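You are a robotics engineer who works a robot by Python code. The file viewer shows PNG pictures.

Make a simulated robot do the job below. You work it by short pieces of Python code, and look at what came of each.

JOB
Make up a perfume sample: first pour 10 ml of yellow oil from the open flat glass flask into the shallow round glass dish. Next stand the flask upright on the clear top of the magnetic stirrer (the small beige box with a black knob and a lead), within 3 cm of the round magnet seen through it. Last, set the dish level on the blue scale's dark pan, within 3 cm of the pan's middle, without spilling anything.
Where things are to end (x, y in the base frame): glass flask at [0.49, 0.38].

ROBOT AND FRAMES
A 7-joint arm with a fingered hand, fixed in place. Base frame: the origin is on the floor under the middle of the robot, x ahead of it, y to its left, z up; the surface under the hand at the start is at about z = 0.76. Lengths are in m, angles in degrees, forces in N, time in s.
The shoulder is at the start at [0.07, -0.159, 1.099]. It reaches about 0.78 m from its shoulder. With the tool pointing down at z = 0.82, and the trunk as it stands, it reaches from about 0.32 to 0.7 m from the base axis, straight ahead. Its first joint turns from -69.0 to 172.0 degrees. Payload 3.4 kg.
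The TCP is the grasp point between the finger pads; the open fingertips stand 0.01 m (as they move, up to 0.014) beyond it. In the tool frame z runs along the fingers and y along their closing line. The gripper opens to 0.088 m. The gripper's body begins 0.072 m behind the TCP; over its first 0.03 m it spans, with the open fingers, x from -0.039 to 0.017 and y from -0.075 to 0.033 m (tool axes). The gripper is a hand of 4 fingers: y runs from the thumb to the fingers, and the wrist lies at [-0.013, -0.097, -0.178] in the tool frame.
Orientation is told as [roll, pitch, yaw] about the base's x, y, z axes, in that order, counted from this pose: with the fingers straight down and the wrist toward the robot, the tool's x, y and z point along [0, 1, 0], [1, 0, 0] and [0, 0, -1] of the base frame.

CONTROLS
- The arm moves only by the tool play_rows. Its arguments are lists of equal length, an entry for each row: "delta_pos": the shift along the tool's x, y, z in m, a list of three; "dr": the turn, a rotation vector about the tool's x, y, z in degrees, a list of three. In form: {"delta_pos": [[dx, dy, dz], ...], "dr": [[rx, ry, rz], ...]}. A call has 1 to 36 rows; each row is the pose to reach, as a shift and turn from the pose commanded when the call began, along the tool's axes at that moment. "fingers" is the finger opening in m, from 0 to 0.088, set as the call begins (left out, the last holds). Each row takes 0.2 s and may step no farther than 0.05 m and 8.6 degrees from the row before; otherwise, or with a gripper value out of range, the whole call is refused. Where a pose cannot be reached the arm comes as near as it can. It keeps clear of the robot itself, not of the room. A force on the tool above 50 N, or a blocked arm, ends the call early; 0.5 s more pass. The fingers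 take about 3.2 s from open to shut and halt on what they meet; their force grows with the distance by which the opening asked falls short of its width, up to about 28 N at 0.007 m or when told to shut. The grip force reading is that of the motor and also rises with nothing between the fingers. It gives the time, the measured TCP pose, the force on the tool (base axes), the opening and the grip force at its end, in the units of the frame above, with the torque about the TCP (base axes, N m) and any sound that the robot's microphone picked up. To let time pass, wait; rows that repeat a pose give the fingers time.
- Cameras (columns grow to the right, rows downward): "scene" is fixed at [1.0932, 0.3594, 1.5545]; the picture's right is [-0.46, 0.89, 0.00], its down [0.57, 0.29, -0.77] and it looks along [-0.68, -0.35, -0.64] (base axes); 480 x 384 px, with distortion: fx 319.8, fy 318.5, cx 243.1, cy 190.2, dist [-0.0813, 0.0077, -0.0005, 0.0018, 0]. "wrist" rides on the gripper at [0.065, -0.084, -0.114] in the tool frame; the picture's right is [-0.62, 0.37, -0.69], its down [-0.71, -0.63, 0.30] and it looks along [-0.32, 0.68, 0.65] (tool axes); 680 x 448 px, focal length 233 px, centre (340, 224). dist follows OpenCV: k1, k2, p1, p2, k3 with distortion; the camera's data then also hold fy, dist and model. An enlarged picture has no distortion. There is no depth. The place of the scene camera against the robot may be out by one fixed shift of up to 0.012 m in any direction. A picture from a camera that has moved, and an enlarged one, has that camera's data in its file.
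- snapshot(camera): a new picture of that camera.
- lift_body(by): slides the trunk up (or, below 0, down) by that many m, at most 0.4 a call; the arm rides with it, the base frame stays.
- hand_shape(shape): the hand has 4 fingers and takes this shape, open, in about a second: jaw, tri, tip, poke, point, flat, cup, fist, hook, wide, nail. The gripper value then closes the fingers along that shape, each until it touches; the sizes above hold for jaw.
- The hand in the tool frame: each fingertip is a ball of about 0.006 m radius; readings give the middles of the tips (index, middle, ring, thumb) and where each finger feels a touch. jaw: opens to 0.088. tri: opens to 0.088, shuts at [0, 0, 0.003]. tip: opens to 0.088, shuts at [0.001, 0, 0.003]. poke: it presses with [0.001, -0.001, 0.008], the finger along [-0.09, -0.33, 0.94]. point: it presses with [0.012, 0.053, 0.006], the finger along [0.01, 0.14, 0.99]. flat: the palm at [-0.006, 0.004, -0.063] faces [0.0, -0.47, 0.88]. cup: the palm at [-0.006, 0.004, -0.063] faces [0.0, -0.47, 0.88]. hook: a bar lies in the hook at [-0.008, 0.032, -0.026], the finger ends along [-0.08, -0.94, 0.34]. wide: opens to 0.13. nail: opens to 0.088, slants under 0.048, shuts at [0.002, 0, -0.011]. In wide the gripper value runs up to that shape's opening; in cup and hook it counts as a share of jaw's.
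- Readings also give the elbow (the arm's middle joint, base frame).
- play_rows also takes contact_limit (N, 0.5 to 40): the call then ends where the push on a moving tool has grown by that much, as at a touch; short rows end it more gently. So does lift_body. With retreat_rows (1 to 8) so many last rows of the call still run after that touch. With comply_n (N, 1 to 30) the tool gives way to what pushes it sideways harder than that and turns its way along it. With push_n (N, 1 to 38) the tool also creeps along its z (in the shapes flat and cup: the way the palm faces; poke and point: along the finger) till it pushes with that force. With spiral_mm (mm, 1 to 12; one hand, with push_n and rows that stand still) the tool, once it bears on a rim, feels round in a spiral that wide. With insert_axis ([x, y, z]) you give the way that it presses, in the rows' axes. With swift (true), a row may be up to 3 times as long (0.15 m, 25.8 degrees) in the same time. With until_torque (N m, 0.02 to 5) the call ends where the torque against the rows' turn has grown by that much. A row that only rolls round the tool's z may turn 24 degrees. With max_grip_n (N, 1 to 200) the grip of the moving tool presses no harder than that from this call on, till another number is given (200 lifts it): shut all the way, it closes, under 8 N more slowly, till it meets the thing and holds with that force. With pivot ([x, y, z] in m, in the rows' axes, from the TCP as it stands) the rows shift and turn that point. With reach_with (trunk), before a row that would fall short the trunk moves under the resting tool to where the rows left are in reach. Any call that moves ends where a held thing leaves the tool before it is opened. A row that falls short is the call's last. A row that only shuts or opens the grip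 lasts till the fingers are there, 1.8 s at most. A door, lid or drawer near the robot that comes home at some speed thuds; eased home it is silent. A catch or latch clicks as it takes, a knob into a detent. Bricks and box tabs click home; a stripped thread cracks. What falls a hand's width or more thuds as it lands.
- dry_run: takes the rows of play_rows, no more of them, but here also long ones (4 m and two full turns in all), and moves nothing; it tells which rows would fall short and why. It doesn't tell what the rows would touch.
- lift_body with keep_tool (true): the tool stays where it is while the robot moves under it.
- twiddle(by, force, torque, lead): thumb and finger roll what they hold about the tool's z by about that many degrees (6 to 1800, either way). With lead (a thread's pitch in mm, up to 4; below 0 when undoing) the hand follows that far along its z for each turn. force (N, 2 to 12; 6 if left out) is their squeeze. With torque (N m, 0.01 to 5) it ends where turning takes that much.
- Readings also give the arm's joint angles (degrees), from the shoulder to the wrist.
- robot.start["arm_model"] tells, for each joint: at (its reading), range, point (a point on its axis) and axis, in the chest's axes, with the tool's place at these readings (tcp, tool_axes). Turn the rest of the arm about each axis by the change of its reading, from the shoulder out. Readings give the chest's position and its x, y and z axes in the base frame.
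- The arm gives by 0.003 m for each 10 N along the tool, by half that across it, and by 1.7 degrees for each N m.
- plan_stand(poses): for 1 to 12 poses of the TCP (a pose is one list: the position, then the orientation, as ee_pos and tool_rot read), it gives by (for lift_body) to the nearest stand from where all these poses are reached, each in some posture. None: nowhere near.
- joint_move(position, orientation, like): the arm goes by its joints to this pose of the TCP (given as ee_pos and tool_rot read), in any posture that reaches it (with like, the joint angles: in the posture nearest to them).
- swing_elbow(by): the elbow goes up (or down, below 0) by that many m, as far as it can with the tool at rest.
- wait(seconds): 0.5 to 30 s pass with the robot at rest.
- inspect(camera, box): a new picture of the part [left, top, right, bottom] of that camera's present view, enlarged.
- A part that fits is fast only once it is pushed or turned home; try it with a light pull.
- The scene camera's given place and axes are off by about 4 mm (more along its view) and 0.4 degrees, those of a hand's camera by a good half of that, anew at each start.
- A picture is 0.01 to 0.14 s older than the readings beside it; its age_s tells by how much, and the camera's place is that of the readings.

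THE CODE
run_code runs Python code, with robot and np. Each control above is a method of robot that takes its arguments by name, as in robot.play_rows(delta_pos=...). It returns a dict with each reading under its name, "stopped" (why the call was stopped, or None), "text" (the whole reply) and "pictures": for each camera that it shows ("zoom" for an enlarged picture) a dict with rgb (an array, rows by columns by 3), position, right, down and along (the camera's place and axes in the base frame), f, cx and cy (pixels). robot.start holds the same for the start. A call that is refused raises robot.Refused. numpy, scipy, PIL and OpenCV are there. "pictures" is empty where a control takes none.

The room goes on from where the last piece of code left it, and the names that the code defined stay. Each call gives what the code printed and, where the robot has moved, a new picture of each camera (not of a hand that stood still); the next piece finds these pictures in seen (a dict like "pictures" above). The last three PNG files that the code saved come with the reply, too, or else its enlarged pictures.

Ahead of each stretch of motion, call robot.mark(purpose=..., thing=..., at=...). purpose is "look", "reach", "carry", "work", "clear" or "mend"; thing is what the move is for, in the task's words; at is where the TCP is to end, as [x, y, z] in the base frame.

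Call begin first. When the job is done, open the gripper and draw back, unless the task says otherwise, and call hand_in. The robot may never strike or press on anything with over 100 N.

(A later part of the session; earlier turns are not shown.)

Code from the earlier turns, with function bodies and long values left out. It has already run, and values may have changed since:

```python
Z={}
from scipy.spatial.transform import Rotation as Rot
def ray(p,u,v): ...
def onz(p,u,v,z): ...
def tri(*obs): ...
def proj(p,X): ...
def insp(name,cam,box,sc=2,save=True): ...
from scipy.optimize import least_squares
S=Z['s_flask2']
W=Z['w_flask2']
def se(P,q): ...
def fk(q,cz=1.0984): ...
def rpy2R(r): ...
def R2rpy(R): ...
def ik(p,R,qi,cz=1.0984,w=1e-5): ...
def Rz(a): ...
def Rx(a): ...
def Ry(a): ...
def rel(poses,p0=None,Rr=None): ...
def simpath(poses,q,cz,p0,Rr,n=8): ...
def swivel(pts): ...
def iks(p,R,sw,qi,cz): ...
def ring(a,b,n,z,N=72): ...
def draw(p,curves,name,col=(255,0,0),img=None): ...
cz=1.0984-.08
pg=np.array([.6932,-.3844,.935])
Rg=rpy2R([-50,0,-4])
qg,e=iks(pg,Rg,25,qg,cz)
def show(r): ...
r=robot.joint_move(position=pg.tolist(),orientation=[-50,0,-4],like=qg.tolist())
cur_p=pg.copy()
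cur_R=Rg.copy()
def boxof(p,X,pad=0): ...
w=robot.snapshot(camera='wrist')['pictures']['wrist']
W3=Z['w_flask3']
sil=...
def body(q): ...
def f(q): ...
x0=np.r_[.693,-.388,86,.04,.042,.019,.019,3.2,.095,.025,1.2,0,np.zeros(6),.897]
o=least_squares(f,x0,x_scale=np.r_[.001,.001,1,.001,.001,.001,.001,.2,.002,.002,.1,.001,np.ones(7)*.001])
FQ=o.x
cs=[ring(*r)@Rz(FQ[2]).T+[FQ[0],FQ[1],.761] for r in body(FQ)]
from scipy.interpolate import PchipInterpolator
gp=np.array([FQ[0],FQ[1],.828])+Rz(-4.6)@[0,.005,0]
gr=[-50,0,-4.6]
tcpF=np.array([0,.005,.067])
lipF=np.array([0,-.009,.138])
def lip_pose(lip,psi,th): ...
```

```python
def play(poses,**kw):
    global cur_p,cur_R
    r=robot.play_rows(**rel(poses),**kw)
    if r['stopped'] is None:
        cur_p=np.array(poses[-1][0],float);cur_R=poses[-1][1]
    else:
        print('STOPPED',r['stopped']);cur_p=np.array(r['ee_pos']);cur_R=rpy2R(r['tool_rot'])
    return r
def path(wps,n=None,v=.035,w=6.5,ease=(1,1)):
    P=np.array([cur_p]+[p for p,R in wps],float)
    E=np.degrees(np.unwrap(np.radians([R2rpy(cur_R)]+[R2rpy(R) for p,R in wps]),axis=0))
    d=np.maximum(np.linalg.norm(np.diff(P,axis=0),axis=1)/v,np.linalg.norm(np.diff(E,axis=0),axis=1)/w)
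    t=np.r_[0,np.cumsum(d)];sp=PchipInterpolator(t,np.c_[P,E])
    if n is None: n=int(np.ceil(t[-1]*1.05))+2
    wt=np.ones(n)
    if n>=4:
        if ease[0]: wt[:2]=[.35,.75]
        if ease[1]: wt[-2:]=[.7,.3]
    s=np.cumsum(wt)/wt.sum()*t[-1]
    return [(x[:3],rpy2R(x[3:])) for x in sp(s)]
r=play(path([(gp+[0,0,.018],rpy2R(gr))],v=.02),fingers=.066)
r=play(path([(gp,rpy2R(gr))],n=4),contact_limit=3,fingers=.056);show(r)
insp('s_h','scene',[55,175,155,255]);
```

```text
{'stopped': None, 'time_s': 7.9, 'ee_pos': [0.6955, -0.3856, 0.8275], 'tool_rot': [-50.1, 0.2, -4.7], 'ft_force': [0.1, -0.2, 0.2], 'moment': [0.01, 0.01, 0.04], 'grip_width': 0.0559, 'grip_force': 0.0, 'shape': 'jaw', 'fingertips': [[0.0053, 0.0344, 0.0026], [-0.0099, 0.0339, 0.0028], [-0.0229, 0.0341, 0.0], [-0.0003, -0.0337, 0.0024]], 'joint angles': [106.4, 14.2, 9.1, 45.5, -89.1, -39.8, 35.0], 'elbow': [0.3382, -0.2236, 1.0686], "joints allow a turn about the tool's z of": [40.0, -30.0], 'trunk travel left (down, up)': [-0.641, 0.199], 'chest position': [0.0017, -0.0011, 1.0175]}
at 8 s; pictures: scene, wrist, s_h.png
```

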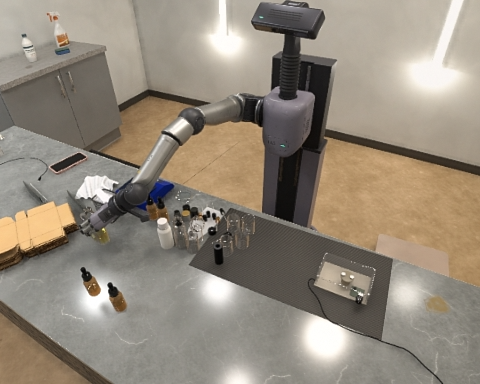

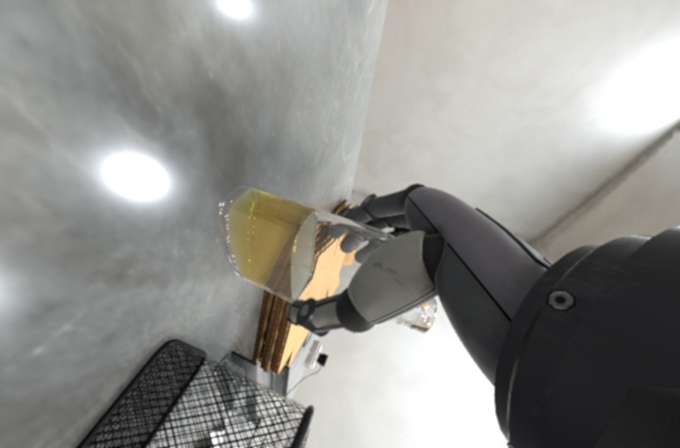

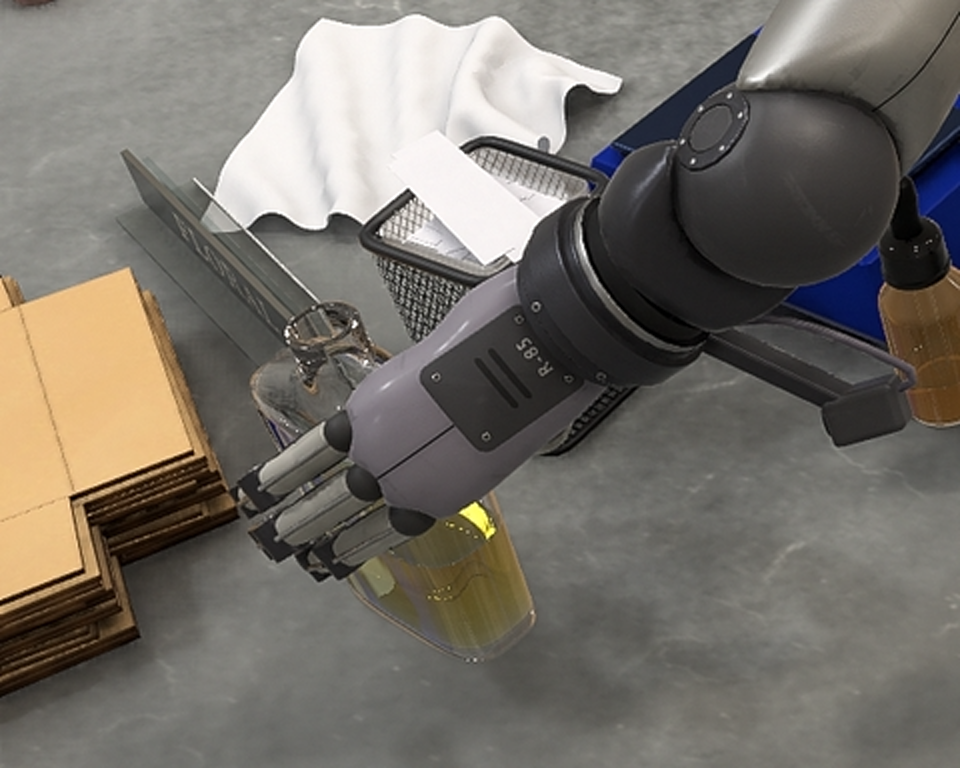

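```python
R_pre=r
insp('w_pre','wrist',[205,175,375,335]);insp('w_pre_m','wrist',[360,270,474,345],save=False)
robot.mark(purpose='reach',thing='glass flask',at=gp.tolist())
r=play([(cur_p,cur_R)]*2,fingers=0.0,max_grip_n=22);show(r);R_grip=r
insp('w_grip','wrist',[205,175,375,335]);insp('w_grip_m','wrist',[360,270,474,345],save=False)
insp('s_h','scene',[55,175,155,255]);
```

```text
{'stopped': None, 'time_s': 9.7, 'ee_pos': [0.6948, -0.3862, 0.827], 'tool_rot': [-50.0, 0.5, -4.5], 'ft_force': [-0.6, -1.5, -0.7], 'mean force': [-0.13, -0.13, 0.02], 'moment': [-0.01, 0.07, 0.02], 'grip_width': 0.0295, 'grip_force': 22.6, 'shape': 'jaw', 'fingertips': [[0.004, 0.0208, 0.0033], [-0.0088, 0.0203, 0.0026], [-0.0229, 0.0211, 0.0005], [-0.0003, -0.0228, 0.002]], 'touch': [[0.0036, 0.0172, 0.0033], [-0.009, 0.0167, 0.0031], [-0.0229, 0.0164, 0.0005], [-0.0006, -0.0207, 0.0018]], 'joint angles': [106.7, 14.2, 8.9, 46.1, -89.3, -39.8, 35.3], 'elbow': [0.3383, -0.2233, 1.069], "joints allow a turn about the tool's z of": [40.0, -30.0], 'trunk travel left (down, up)': [-0.641, 0.199], 'chest position': [0.0016, -0.0012, 1.0175]}
at 10 s; pictures: scene, wrist, w_pre.png, w_grip.png, s_h.png
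```

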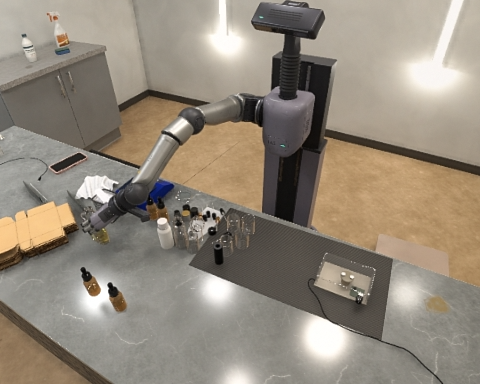

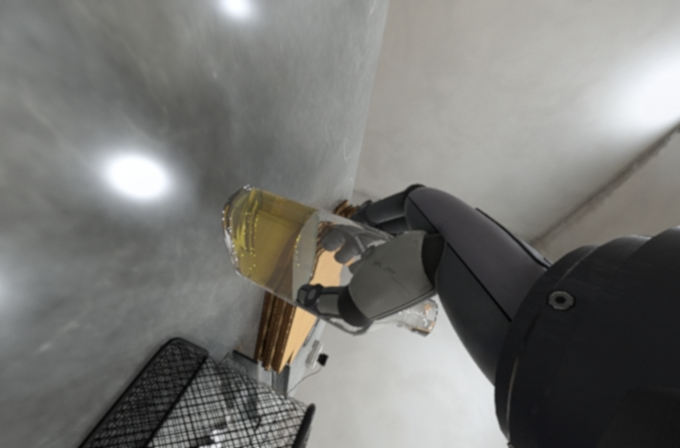

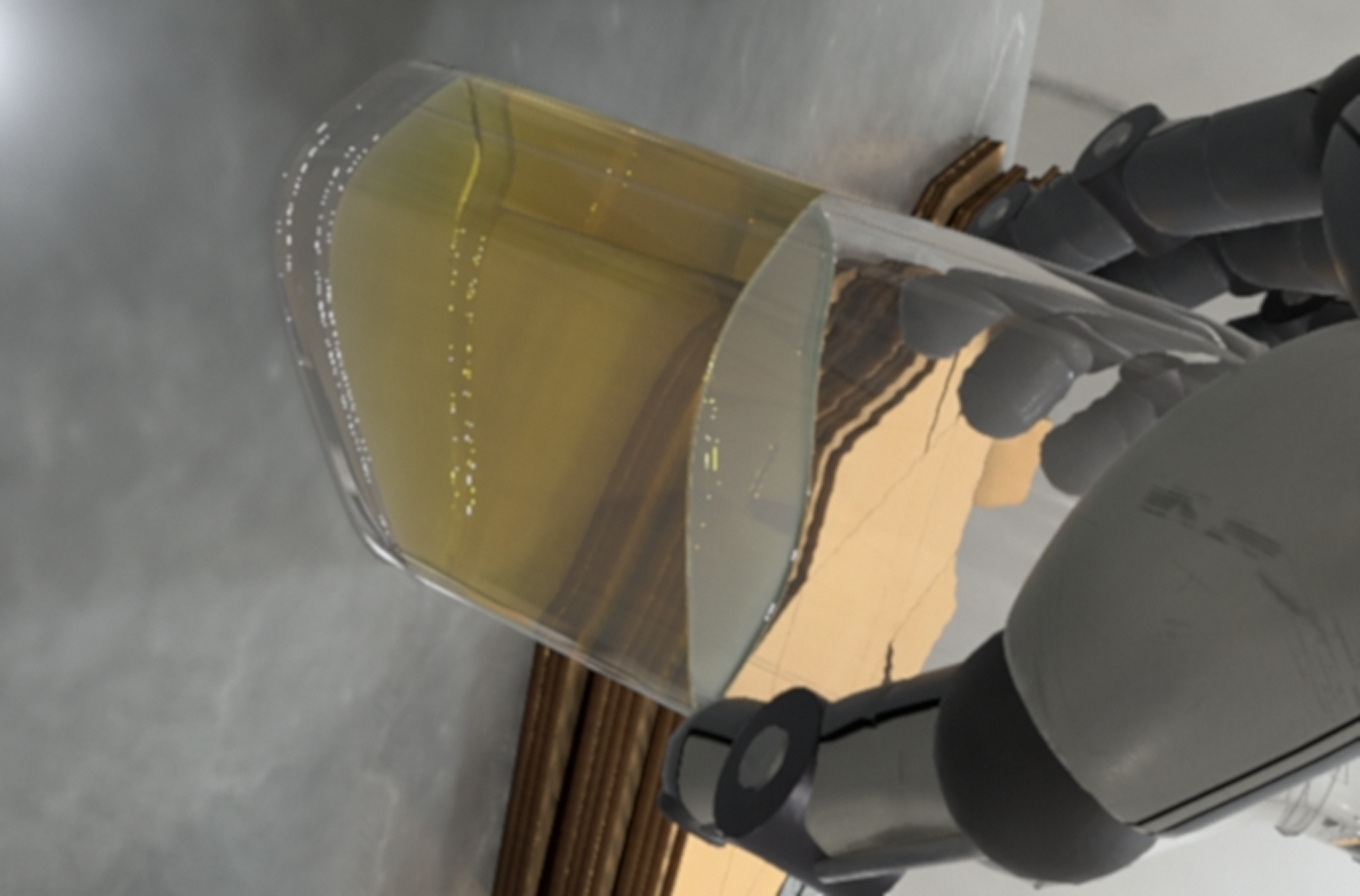

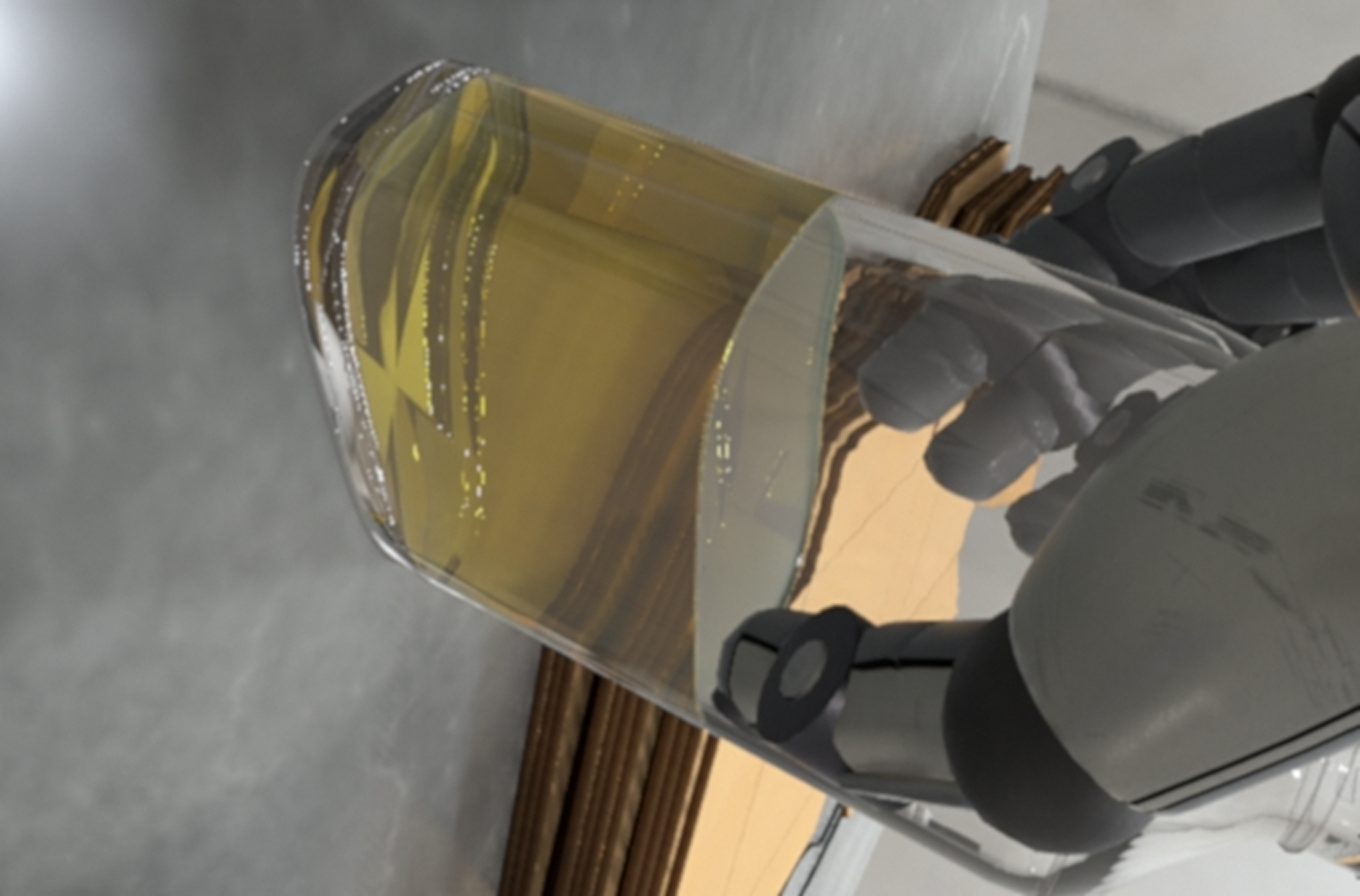

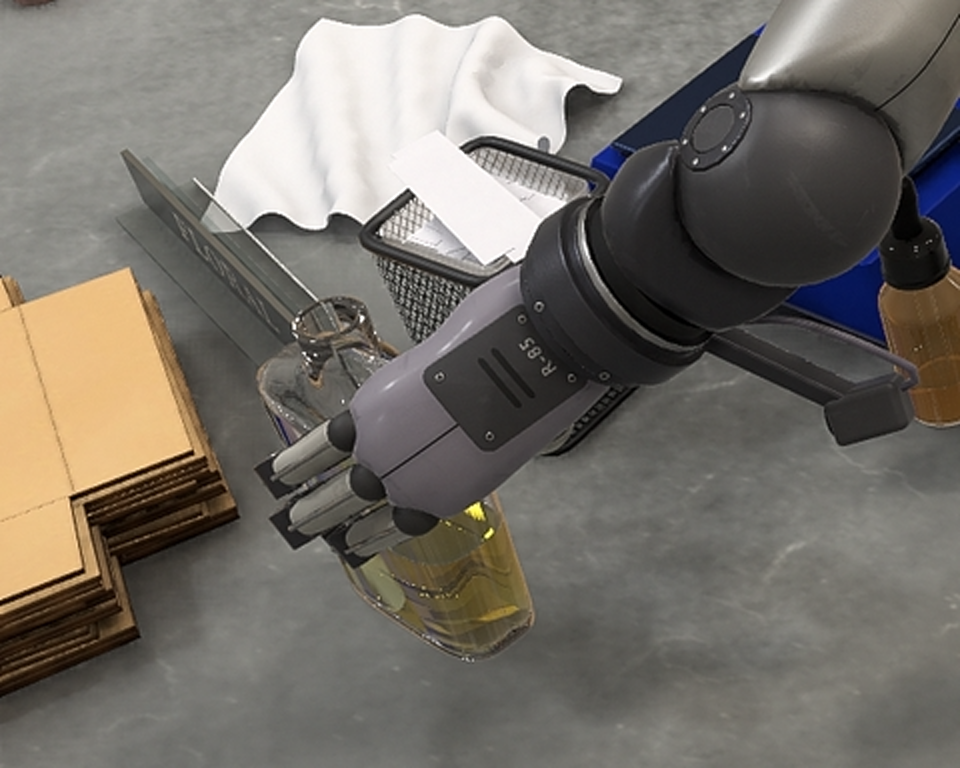

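```python
robot.mark(purpose='carry',thing='glass flask',at=[.34,-.205,.86])
r=play(path([(gp+[0,0,.04],rpy2R(gr)),(gp+[-.008,.004,.125],rpy2R([-50,0,-2]))],v=.022));show(r);R_lift=r
insp('w_lift','wrist',[205,175,375,335]);insp('w_lift_m','wrist',[345,270,459,345])
insp('s_lift','scene',[45,160,125,224]);
```

```text
{'stopped': None, 'time_s': 11.8, 'ee_pos': [0.6873, -0.3832, 0.9538], 'tool_rot': [-49.9, 0.2, -2.0], 'ft_force': [0.1, 0.7, -3.0], 'moment': [0.01, 0.0, 0.01], 'grip_width': 0.028, 'grip_force': 22.0, 'shape': 'jaw', 'fingertips': [[0.004, 0.0208, 0.0033], [-0.0088, 0.0203, 0.0026], [-0.0236, 0.0204, 0.0006], [-0.0003, -0.0228, 0.002]], 'touch': [[0.0039, 0.0179, 0.0028], [-0.0089, 0.0174, 0.0025], [-0.0237, 0.0174, 0.0001], [0.0001, -0.0193, 0.0026]], 'joint angles': [124.0, 17.5, 12.6, 54.4, -85.7, -44.2, 21.9], 'elbow': [0.3096, -0.238, 1.1437], "joints allow a turn about the tool's z of": [60.0, -30.0], 'trunk travel left (down, up)': [-0.641, 0.199], 'chest position': [0.0013, -0.0023, 1.019]}
at 12 s; pictures: scene, wrist, w_lift.png, w_lift_m.png, s_lift.png
```

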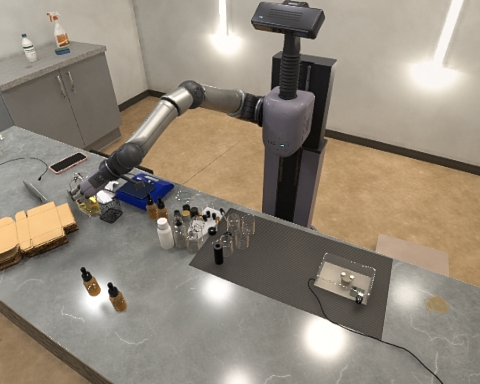

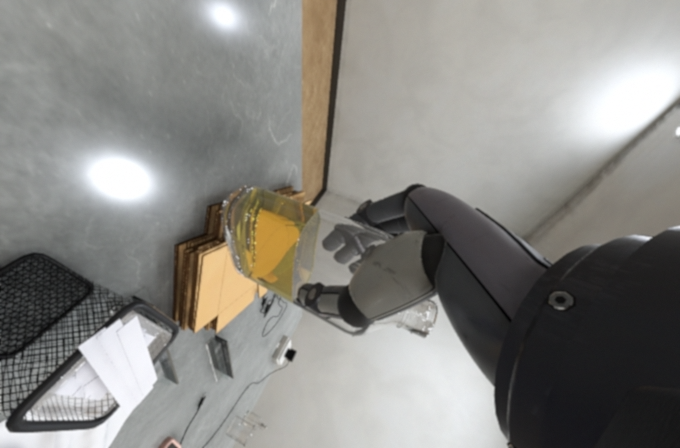

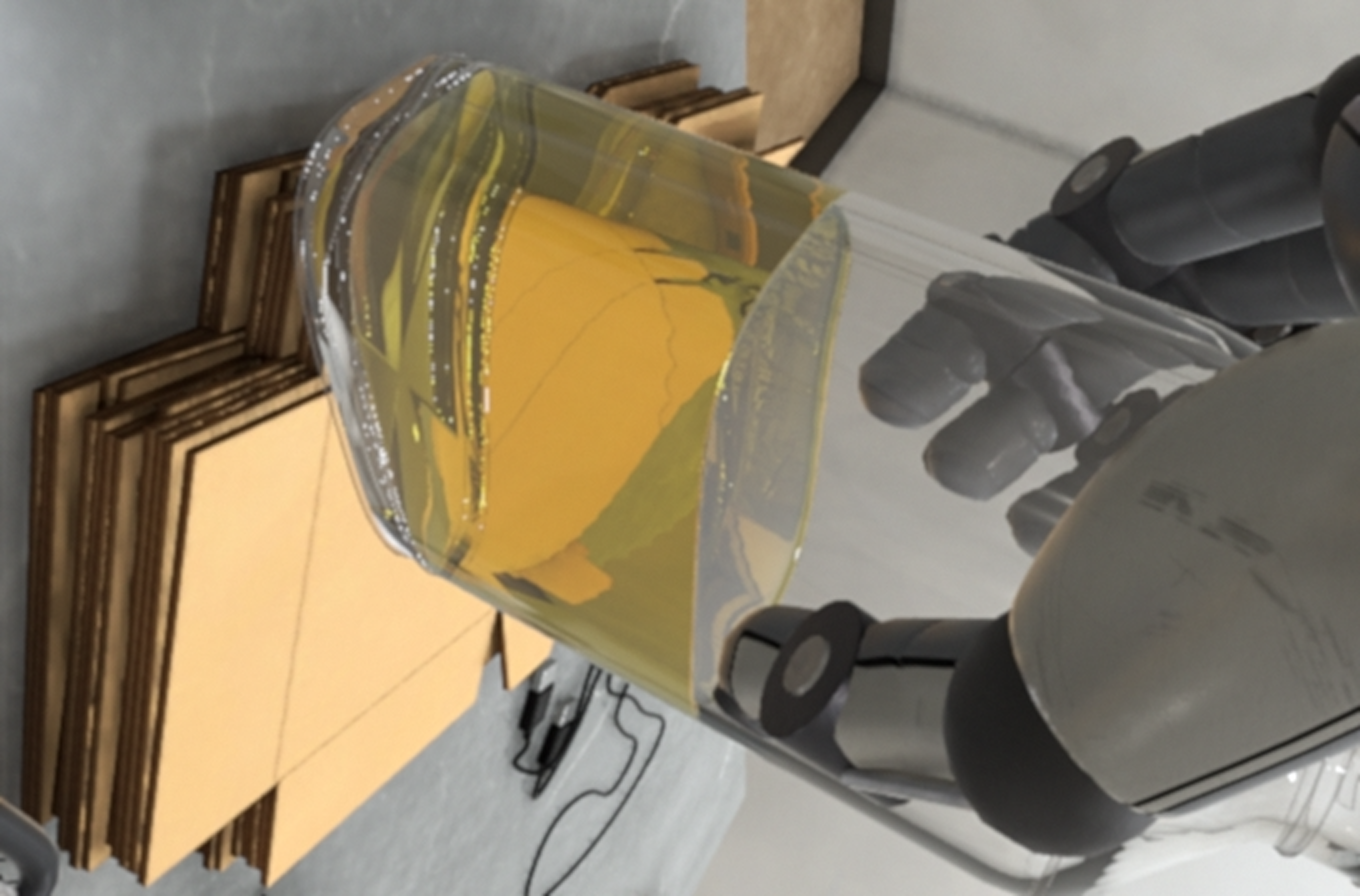

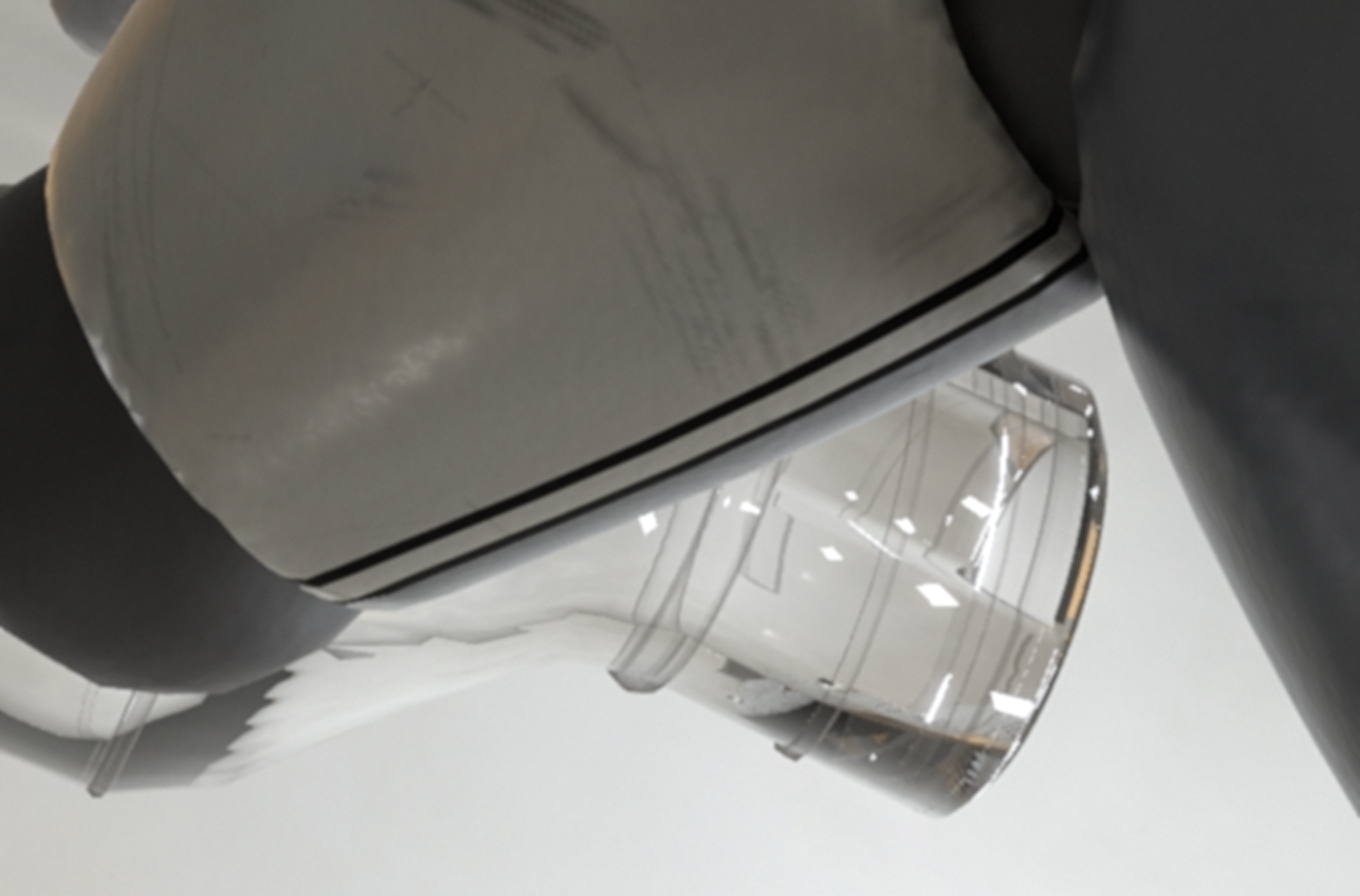

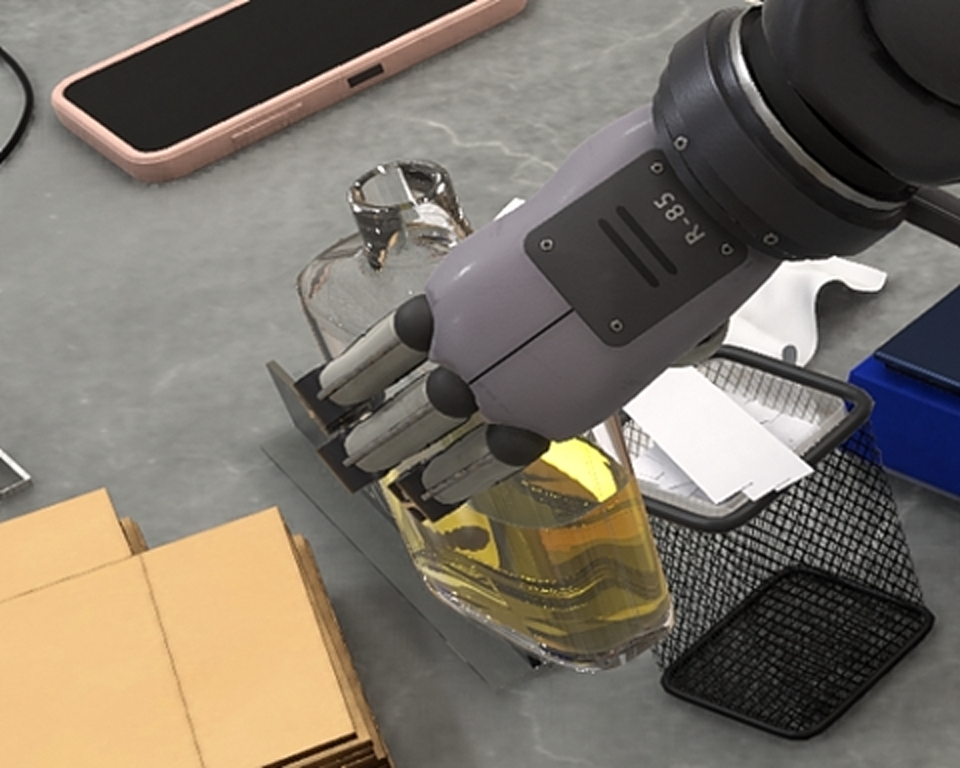

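```python
from scipy.spatial import ConvexHull
WP=Z['w_pre'];WL=Z['w_lift'];WM=Z['w_lift_m'];SL=Z['s_lift']
sil['pre']=(WP,[(275,240),(283,165),(320,118),(370,78),(415,60),(470,70),(640,126),(822,191),(1000,245),(1200,315),(283,320),(310,410),(345,510),(375,555),(450,600),(560,652),(680,714)])
lift_w=[(295,230),(305,155),(345,105),(400,68),(445,53),(510,66),(660,120),(840,189),(1010,248),(1200,315),(305,320),(333,415),(365,505),(395,550),(495,608),(600,667),(700,725),(860,812),(1000,886)]
lift_wm_body=[(0,750),(70,783)]
lift_neck=[(1020,352),(1088,385),(1108,470),(1095,560),(1060,665),(1010,765),(945,817),(850,780),(720,718)]
lift_s=[(297,280),(320,252),(322,345),(385,500),(420,580),(480,627),(560,665),(600,669),(650,650),(675,615),(650,510),(622,425)]
def camfix(p,e):
    B=np.array([p['right'],p['down'],p['along']]).T
    B2=B@Rot.from_rotvec(e[3:],degrees=True).as_matrix()
    q=dict(p);q['position']=np.array(p['position'])+B@e[:3];q['right'],q['down'],q['along']=B2.T;return q
def hullres(p,P,pts):
    mm=((P.mean(0)-p['position'])@p['along'])/p['f']
    eq=ConvexHull(proj(p,P)).equations
    return list((np.array(pts)@eq[:,:2].T+eq[:,2]).max(1)*mm)
def ptres(p,X,uv):
    mm=((X-p['position'])@p['along'])/p['f'];return list((proj(p,X)[0]-uv)*mm)
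def neck(H,rn): return np.vstack([ring(rn,rn,2,H-.018),ring(rn,rn,2,H-.0008),ring(rn-.0007,rn-.0007,2,H)])
Rl=rpy2R(R_lift['tool_rot']);pl=np.array(R_lift['ee_pos'])
def f(q):
    Bd=np.vstack([ring(*r) for r in body(np.r_[q[:11],0])]);H,rn=q[12:14];ew=q[14:20];es=np.r_[q[20:23],0,0,0];h=q[23:29]
    o=np.array([q[0],q[1],.761+q[11]]);P=Bd@Rz(q[2]).T+o;res=[]
    for k,(p,pts) in sil.items():
        p=camfix(p,es if k=='s' else ew);res+=hullres(p,P,pts)
        mo={'w3':(1240,712),'w':(944,290),'s':(346,129)}.get(k)
        if mo: res+=ptres(p,o+[0,0,H],mo)
    RF=Rot.from_euler('xyz',h[3:],degrees=True).as_matrix();P=Bd@RF.T+h[:3]
    res+=hullres(camfix(WL,ew),P,lift_w)+hullres(camfix(WM,ew),P,lift_wm_body)+hullres(camfix(SL,es),P,lift_s)
    res+=hullres(camfix(WM,ew),neck(H,rn)@RF.T+h[:3],lift_neck)+ptres(camfix(SL,es),RF@[0,0,H]+h[:3],(397,185))
    res+=list(ew[:3]*.15)+list(ew[3:]*.0015)+list(es[:3]*.04)+[q[11]*.15]
    return np.array(res)*1000
x0=np.r_[FQ[:12],.138,.0112,np.zeros(9),pl+[0,-.005,-.067],0,0,-2]
o=least_squares(f,x0,x_scale=np.r_[.001,.001,1,.001,.001,.001,.001,.2,.002,.002,.1,.001,.001,.001,[.001]*3,[.2]*3,[.001]*6,1,1,1]);G=o.x
print(G[:14],'\n',G[14:23],'\n',G[23:],np.abs(o.fun).max(),o.fun.std())
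EW=G[14:20];ES=np.r_[G[20:23],0,0,0]
RFl=Rot.from_euler('xyz',G[26:29],degrees=True).as_matrix()
R_TF=Rl.T@RFl;t_TF=Rl.T@(G[23:26]-pl)
print('touch in flask frame',(np.array(R_lift['touch'])-t_TF)@R_TF)
BD=body(np.r_[G[:11],0]);HH=G[12]
cs=[ring(*r)@RFl.T+G[23:26] for r in BD+[(G[13],G[13],2,HH),(G[13],G[13],2,HH-.02)]]
draw(camfix(WL,EW),cs,'o1');draw(camfix(WM,EW),cs,'o2');
```

```text
[ 0.71   -0.3908 83.0705  0.0373  0.0276  0.0214  0.0294  2.1216  0.5169
  0.1056  2.889   0.022   0.1322  0.0175] 
 [ 0.0219  0.0055  0.0155  2.3243 -0.4536 -0.3256 -0.0409 -0.      0.0357] 
 [ 0.7074 -0.3838  0.9023 -2.6617 -1.3678 32.808 ] 6.529911885008004 2.155225133299766
touch in flask frame [[-0.0006 -0.0006  0.0467]
 [-0.0053 -0.0074  0.0565]
 [-0.0093 -0.0144  0.0692]
 [-0.0323  0.0185  0.0516]]
code11:8: RuntimeWarning: invalid value encountered in cast
  cv2.polylines(im,[np.round((proj(p,c)-.5)*16).astype(np.int32)],False,col,1,cv2.LINE_AA,4)
at 12 s; pictures: o1.png, o2.png
```

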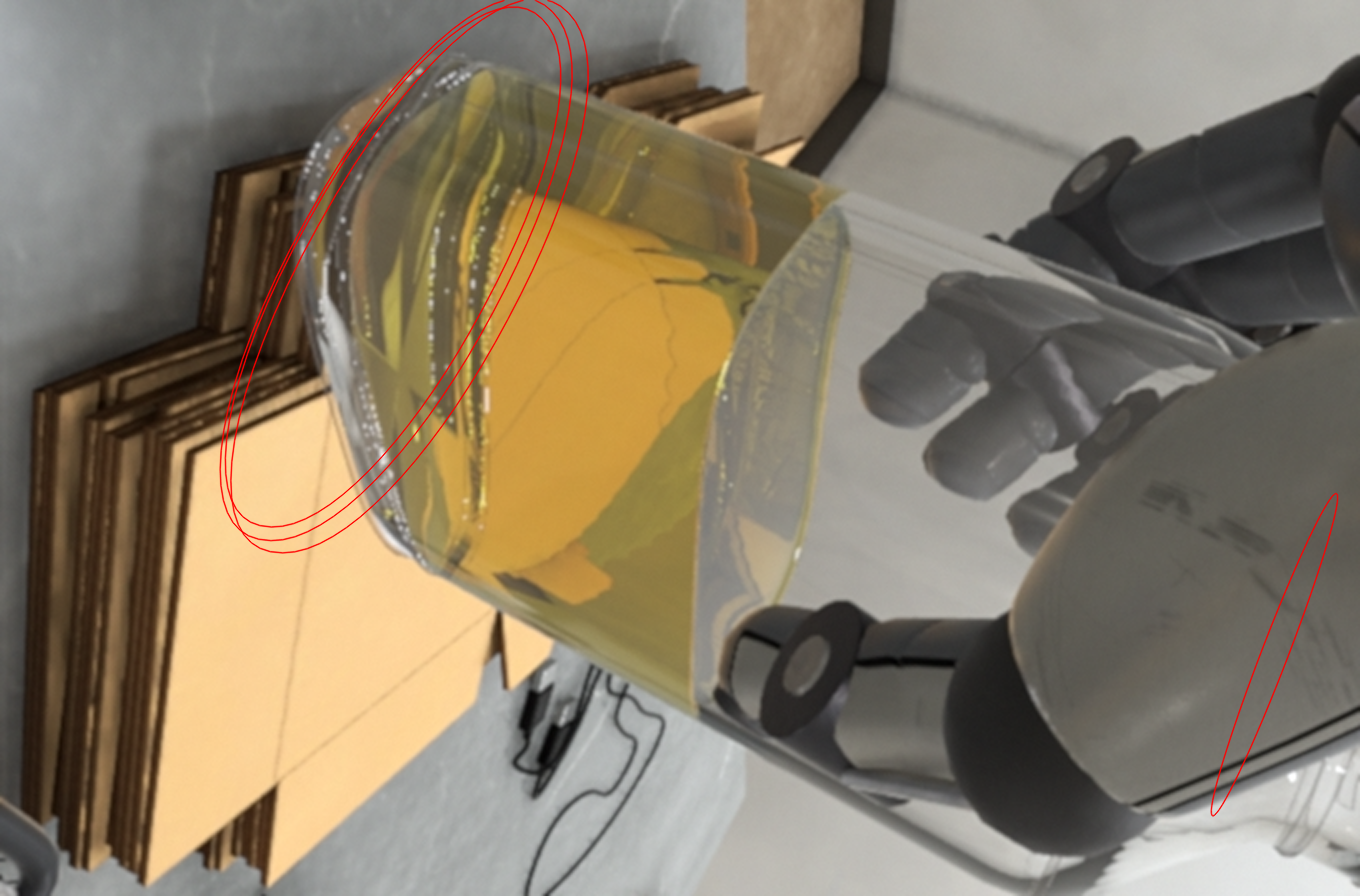

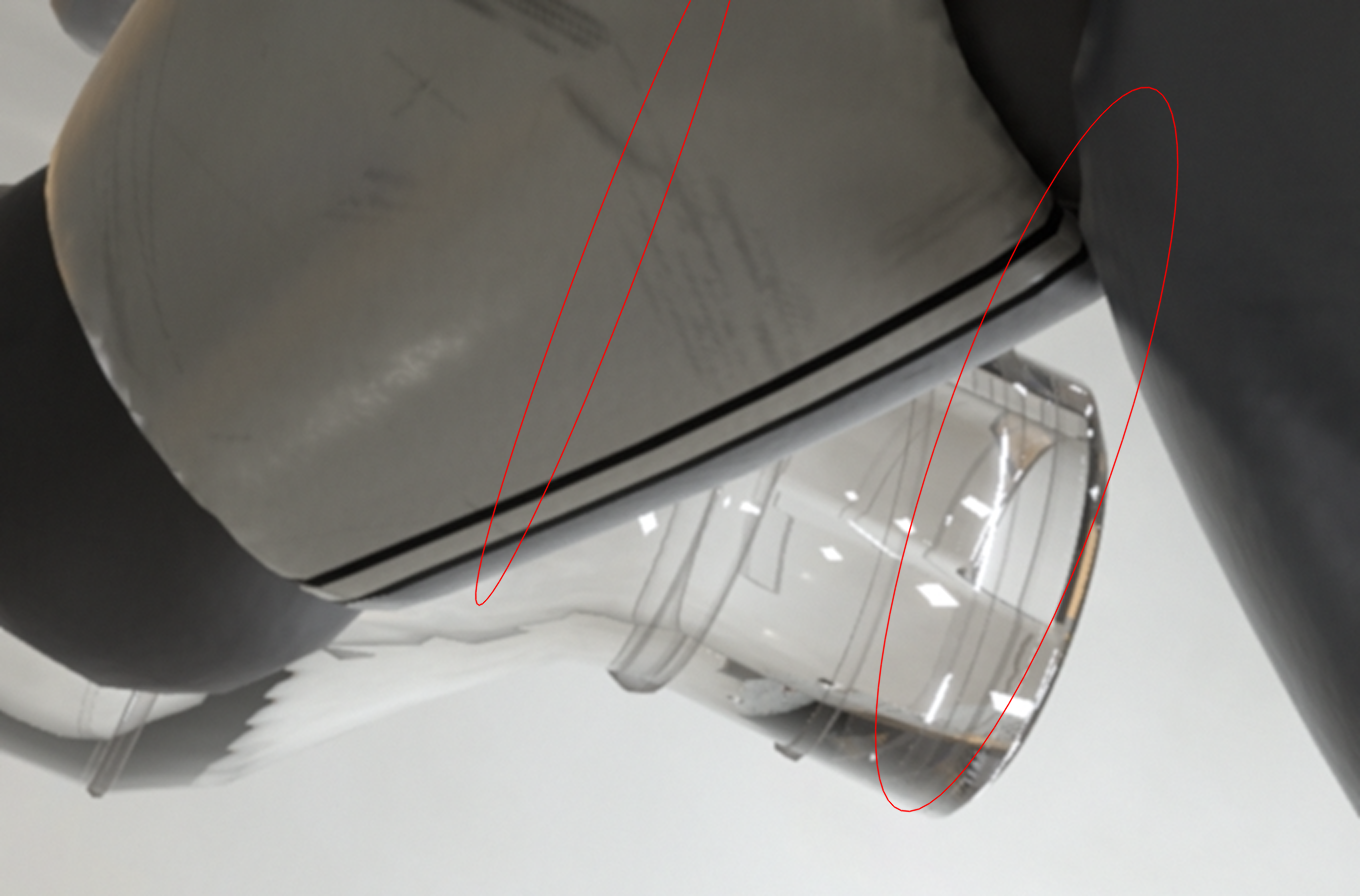

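```python
x0=np.r_[FQ[:12],.138,.0112,np.zeros(9),pl+[0,-.005,-.067],0,0,88]
o=least_squares(f,x0,x_scale=np.r_[.001,.001,1,.001,.001,.001,.001,.2,.002,.002,.1,.001,.001,.001,[.001]*3,[.2]*3,[.001]*6,1,1,1]);G=o.x
print(G[:14],'\n',G[14:23],'\n',G[23:],np.abs(o.fun).max(),o.fun.std())
EW=G[14:20];ES=np.r_[G[20:23],0,0,0]
RFl=Rot.from_euler('xyz',G[26:29],degrees=True).as_matrix()@Rz(-90)
R_TF=Rl.T@RFl;t_TF=Rl.T@(G[23:26]-pl)
print('touch in flask frame',(np.array(R_lift['touch'])-t_TF)@R_TF,'tcp',-t_TF@R_TF,'upright hand',R2rpy(R_TF.T))
BD=body(np.r_[G[:11],0]);HH=G[12]
FR=[ring(*r)@Rz(90).T for r in BD+[(G[13],G[13],2,HH),(G[13],G[13],2,HH-.02)]]
cs=[c@RFl.T+G[23:26] for c in FR]
draw(camfix(WL,EW),cs,'o1');draw(camfix(WM,EW),cs,'o2');
```

```text
[ 0.6939 -0.3854 85.3117  0.0408  0.0446  0.0181  0.0198  3.2827  0.0948
  0.0139  0.6679  0.0006  0.1384  0.0117] 
 [ 0.0028 -0.0013 -0.0043  0.1757 -0.4236  0.3443  0.0032 -0.0011 -0.0082] 
 [ 0.6887 -0.3834  0.8874 -2.6208  0.0908 86.4451] 0.9646102226365538 0.3325258409477355
touch in flask frame [[ 0.0193  0.0008  0.0607]
 [ 0.0195 -0.0072  0.0707]
 [ 0.0203 -0.0149  0.0835]
 [-0.0177 -0.0025  0.0656]] tcp [ 0.0016 -0.      0.0664] upright hand [-49.7381   2.8174   1.5571]
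at 12 s; pictures: o1.png, o2.png
```

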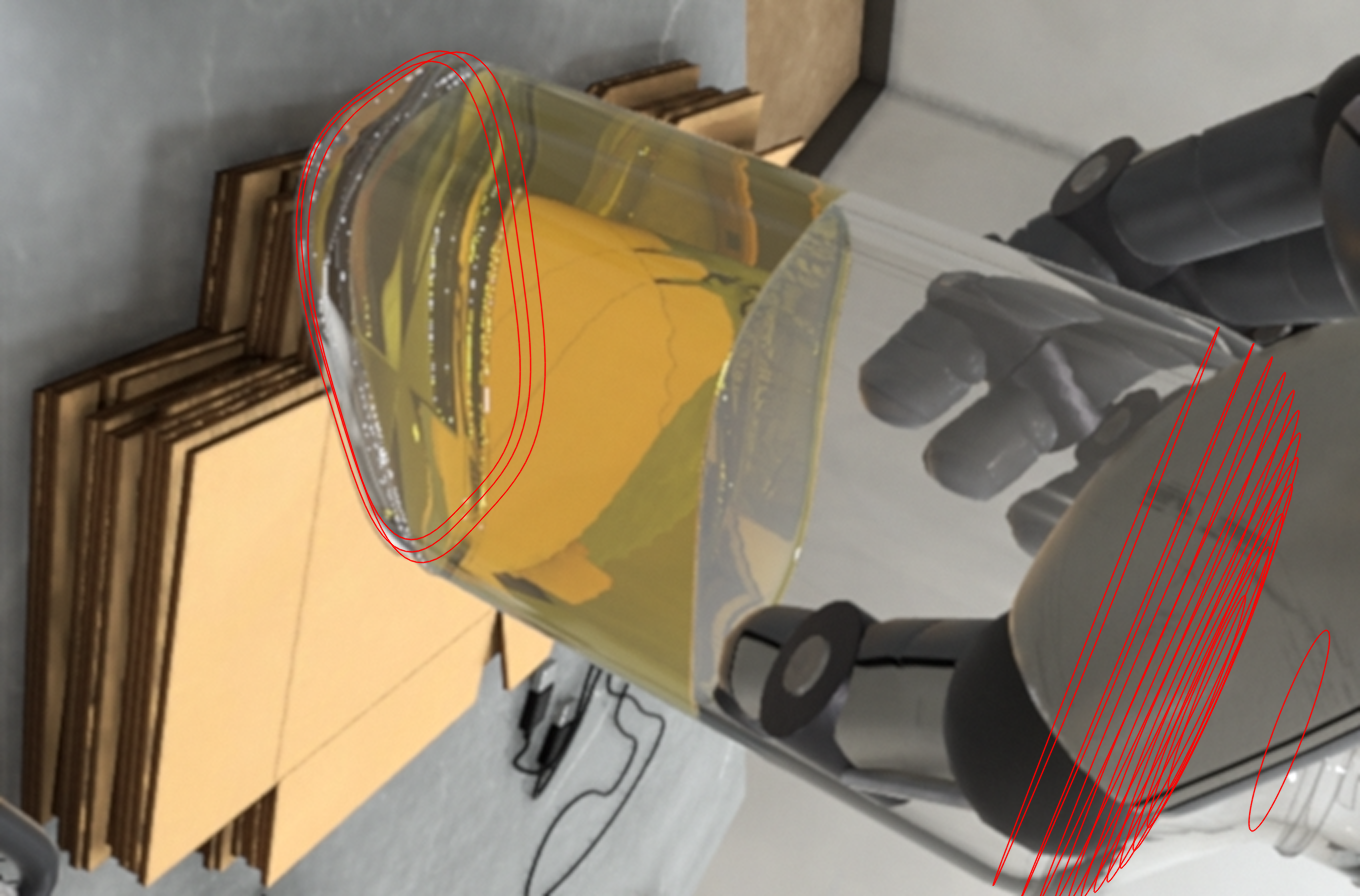

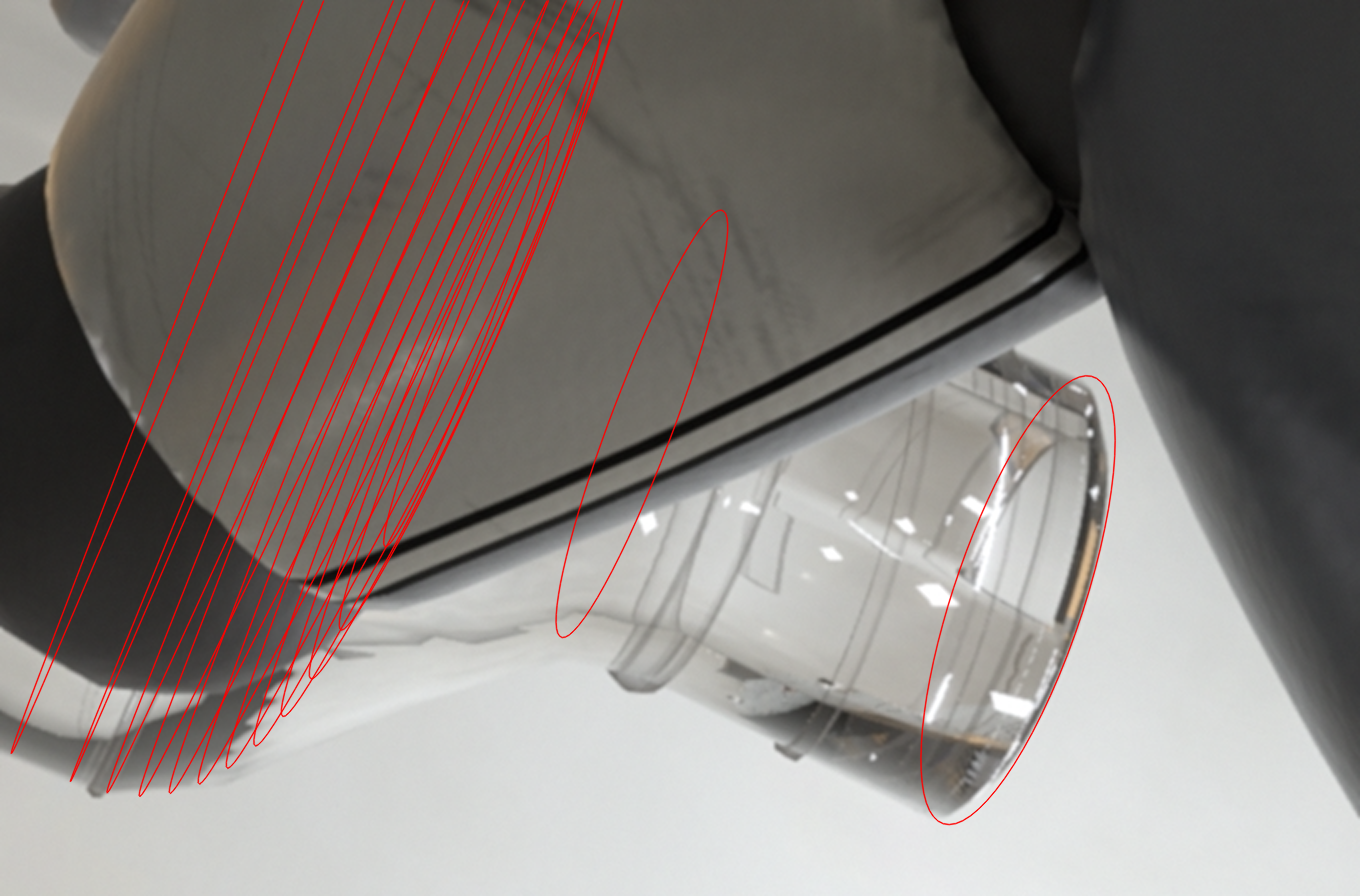

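```python
zs=np.array([0,.003,.0948,.100,.103,.106,.110,.114,.118,.1384])
aa=np.array([.039,.0408,.0446,.0435,.0405,.035,.027,.0185,.0117,.0117])
bb=np.array([.017,.0181,.0198,.0195,.0188,.0175,.0155,.0135,.0117,.0117])
nn=np.array([3.28,3.28,3.28,3.25,3.1,2.9,2.6,2.3,2,2])
def inside(P,t=0):
    a=np.interp(P[:,2],zs,aa)-t;b=np.interp(P[:,2],zs,bb)-t;n=np.interp(P[:,2],zs,nn)
    return (abs(P[:,1]/a)**n+abs(P[:,0]/b)**n<1)&(P[:,2]>0)&(P[:,2]<HH)
def hit(p,uv,RF,oF,t=.0012):
    o,d=ray(p,*uv);X=o+np.arange(.05,.3,.00005)[:,None]*d
    k=inside((X-oF)@RF,t)
    return X[k.argmax()] if k.any() else np.full(3,np.nan)
oT=np.array([G[0],G[1],.761+G[11]]);RT=Rz(G[2]-90)
print([round(hit(camfix(WP,EW),uv,RT,oT)[2]-oT[2],4) for uv in[(800,217),(770,255),(730,315),(700,400),(688,500),(688,600),(690,680)]])
print([round(hit(camfix(WL,EW),uv,RFl,G[23:26])[2]-G[25],4) for uv in[(815,222),(770,280),(730,350),(710,420),(698,500),(694,600),(693,680)]])
print([round(hit(camfix(W3,EW),uv,RT,oT)[2]-oT[2],4) for uv in[(560,192),(500,230),(464,310),(500,440),(550,530),(600,620)]])
g=np.stack(np.meshgrid(np.arange(-.02,.02,.001)+.0005,np.arange(-.045,.045,.001)+.0005,np.arange(0,.139,.001)+.0005),-1).reshape(-1,3)
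g=g+np.random.default_rng(0).uniform(-.0005,.0005,g.shape)
for t,zb in((.0015,.004),(.0025,.006),(.003,.009)):
    cav=g[inside(g,t)&inside(g+[0,0,t*(0)],t)&(g[:,2]>zb)]
    V0=(cav[:,2]<.0515).sum()/1000
    lip=np.array([0,-(.0117-t),HH])
    print(t,zb,'cap',len(cav)/1000,'V0',V0,{th:round((((cav-lip)@Rx(th).T)[:,2]<0).sum()/1000-V0,1) for th in range(76,92,2)})
```

```text
[np.float64(0.0515), np.float64(0.0516), np.float64(0.0514), np.float64(0.0513), np.float64(0.0513), np.float64(0.0511), np.float64(0.0506)]
[np.float64(0.0531), np.float64(0.0529), np.float64(0.0523), np.float64(0.052), np.float64(0.0516), np.float64(0.0512), np.float64(0.0506)]
[np.float64(0.0523), np.float64(0.0529), np.float64(0.0525), np.float64(0.0526), np.float64(0.0532), np.float64(0.0526)]
0.0015 0.004 cap 282.15 V0 117.449 {76: np.float64(56.8), 78: np.float64(45.6), 80: np.float64(34.5), 82: np.float64(23.6), 84: np.float64(12.8), 86: np.float64(2.1), 88: np.float64(-8.6), 90: np.float64(-19.2)}
0.0025 0.006 cap 254.063 V0 103.566 {76: np.float64(57.2), 78: np.float64(47.0), 80: np.float64(36.9), 82: np.float64(26.9), 84: np.float64(17.1), 86: np.float64(7.3), 88: np.float64(-2.5), 90: np.float64(-12.1)}
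0.003 0.009 cap 236.609 V0 92.811 {76: np.float64(58.0), 78: np.float64(48.6), 80: np.float64(39.2), 82: np.float64(30.0), 84: np.float64(20.9), 86: np.float64(11.8), 88: np.float64(2.7), 90: np.float64(-6.2)}
at 12 s; pictures: none, as the robot has not moved
```

```python
lipF=np.array([0,-.0095,HH]);FP=np.vstack(FR)
def flask_pose(ptF,X,psi,th):
    RF=Rz(psi)@Rx(th);R=RF@R_TF.T
    return np.array(X)-R@(t_TF+R_TF@np.array(ptF)),R
tcpF=-t_TF@R_TF
def flask_world(p,R): return R@R_TF,p+R@t_TF
OB={'basket':([.557,-.486,0],[.628,-.393,.857]),'drop1':([.507,-.311,0],[.543,-.275,.873]),'drop2':([.505,-.265,0],[.541,-.229,.873]),'white':([.584,-.192,0],[.628,-.147,.872]),'scale':([.405,-.49,0],[.525,-.325,.811]),'scalef':([.358,-.49,0],[.405,-.322,.80]),'caps':([.432,-.235,0],[.52,-.15,.79]),'table':([.327,-1,0],[1,1,.761]),'bottles':([.5,-.2,0],[.62,-.03,.85]),'beakers':([.38,-.08,0],[.6,.08,.85]),'pumps':([.39,-.16,0],[.5,-.05,.782])}
def clear(poses):
    out={}
    for p,R in poses:
        RF,oF=flask_world(p,R);P=FP@RF.T+oF
        for k,(lo,hi) in OB.items():
            d=np.linalg.norm(np.maximum(0,np.maximum(np.array(lo)-P,P-hi)),axis=1).min();out[k]=min(out.get(k,9),d)
        d=np.hypot(np.maximum(0,np.linalg.norm(P[:,:2]-DC,axis=1)-.031),np.maximum(0,P[:,2]-.775)).min();out['dish']=min(out.get('dish',9),d)
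    return {k:round(float(v),3) for k,v in out.items()}
DC=np.array([.390,-.2575]);PS=45;m=Rz(PS)@[0,-1,0];L=np.r_[DC,0]-.003*m
wps=[flask_pose(tcpF,[.60,-.335,.985],10,5),flask_pose(tcpF,[.49,-.275,.985],27,20),flask_pose(tcpF,[.395,-.23,.95],40,38),flask_pose(lipF,L+[0,0,.895],PS,55)]
P1=path(wps,v=.025,w=5);print(len(P1),clear(P1),P1[-1][0],R2rpy(P1[-1][1]))
print(robot.dry_run(**rel(P1+[flask_pose(lipF,L+[0,0,.83],PS,80),flask_pose(lipF,L+[0,0,.815],PS,86),flask_pose(lipF,L+[0,0,.815],PS,93)]))['text'])
```

```text
21 {'basket': 0.046, 'drop1': 0.037, 'drop2': 0.04, 'white': 0.095, 'scale': 0.086, 'scalef': 0.082, 'caps': 0.072, 'table': 0.03, 'bottles': 0.083, 'beakers': 0.098, 'pumps': 0.064, 'dish': 0.066} [ 0.3435 -0.2086  0.8614] [ 5.2332  0.3415 48.2006]
every row is in reach
fingertips at the last pose, as now bent (base frame): [[0.349, -0.185, 0.829], [0.356, -0.191, 0.821], [0.365, -0.199, 0.813], [0.322, -0.22, 0.826]]
at 12 s; pictures: scene, wrist
```

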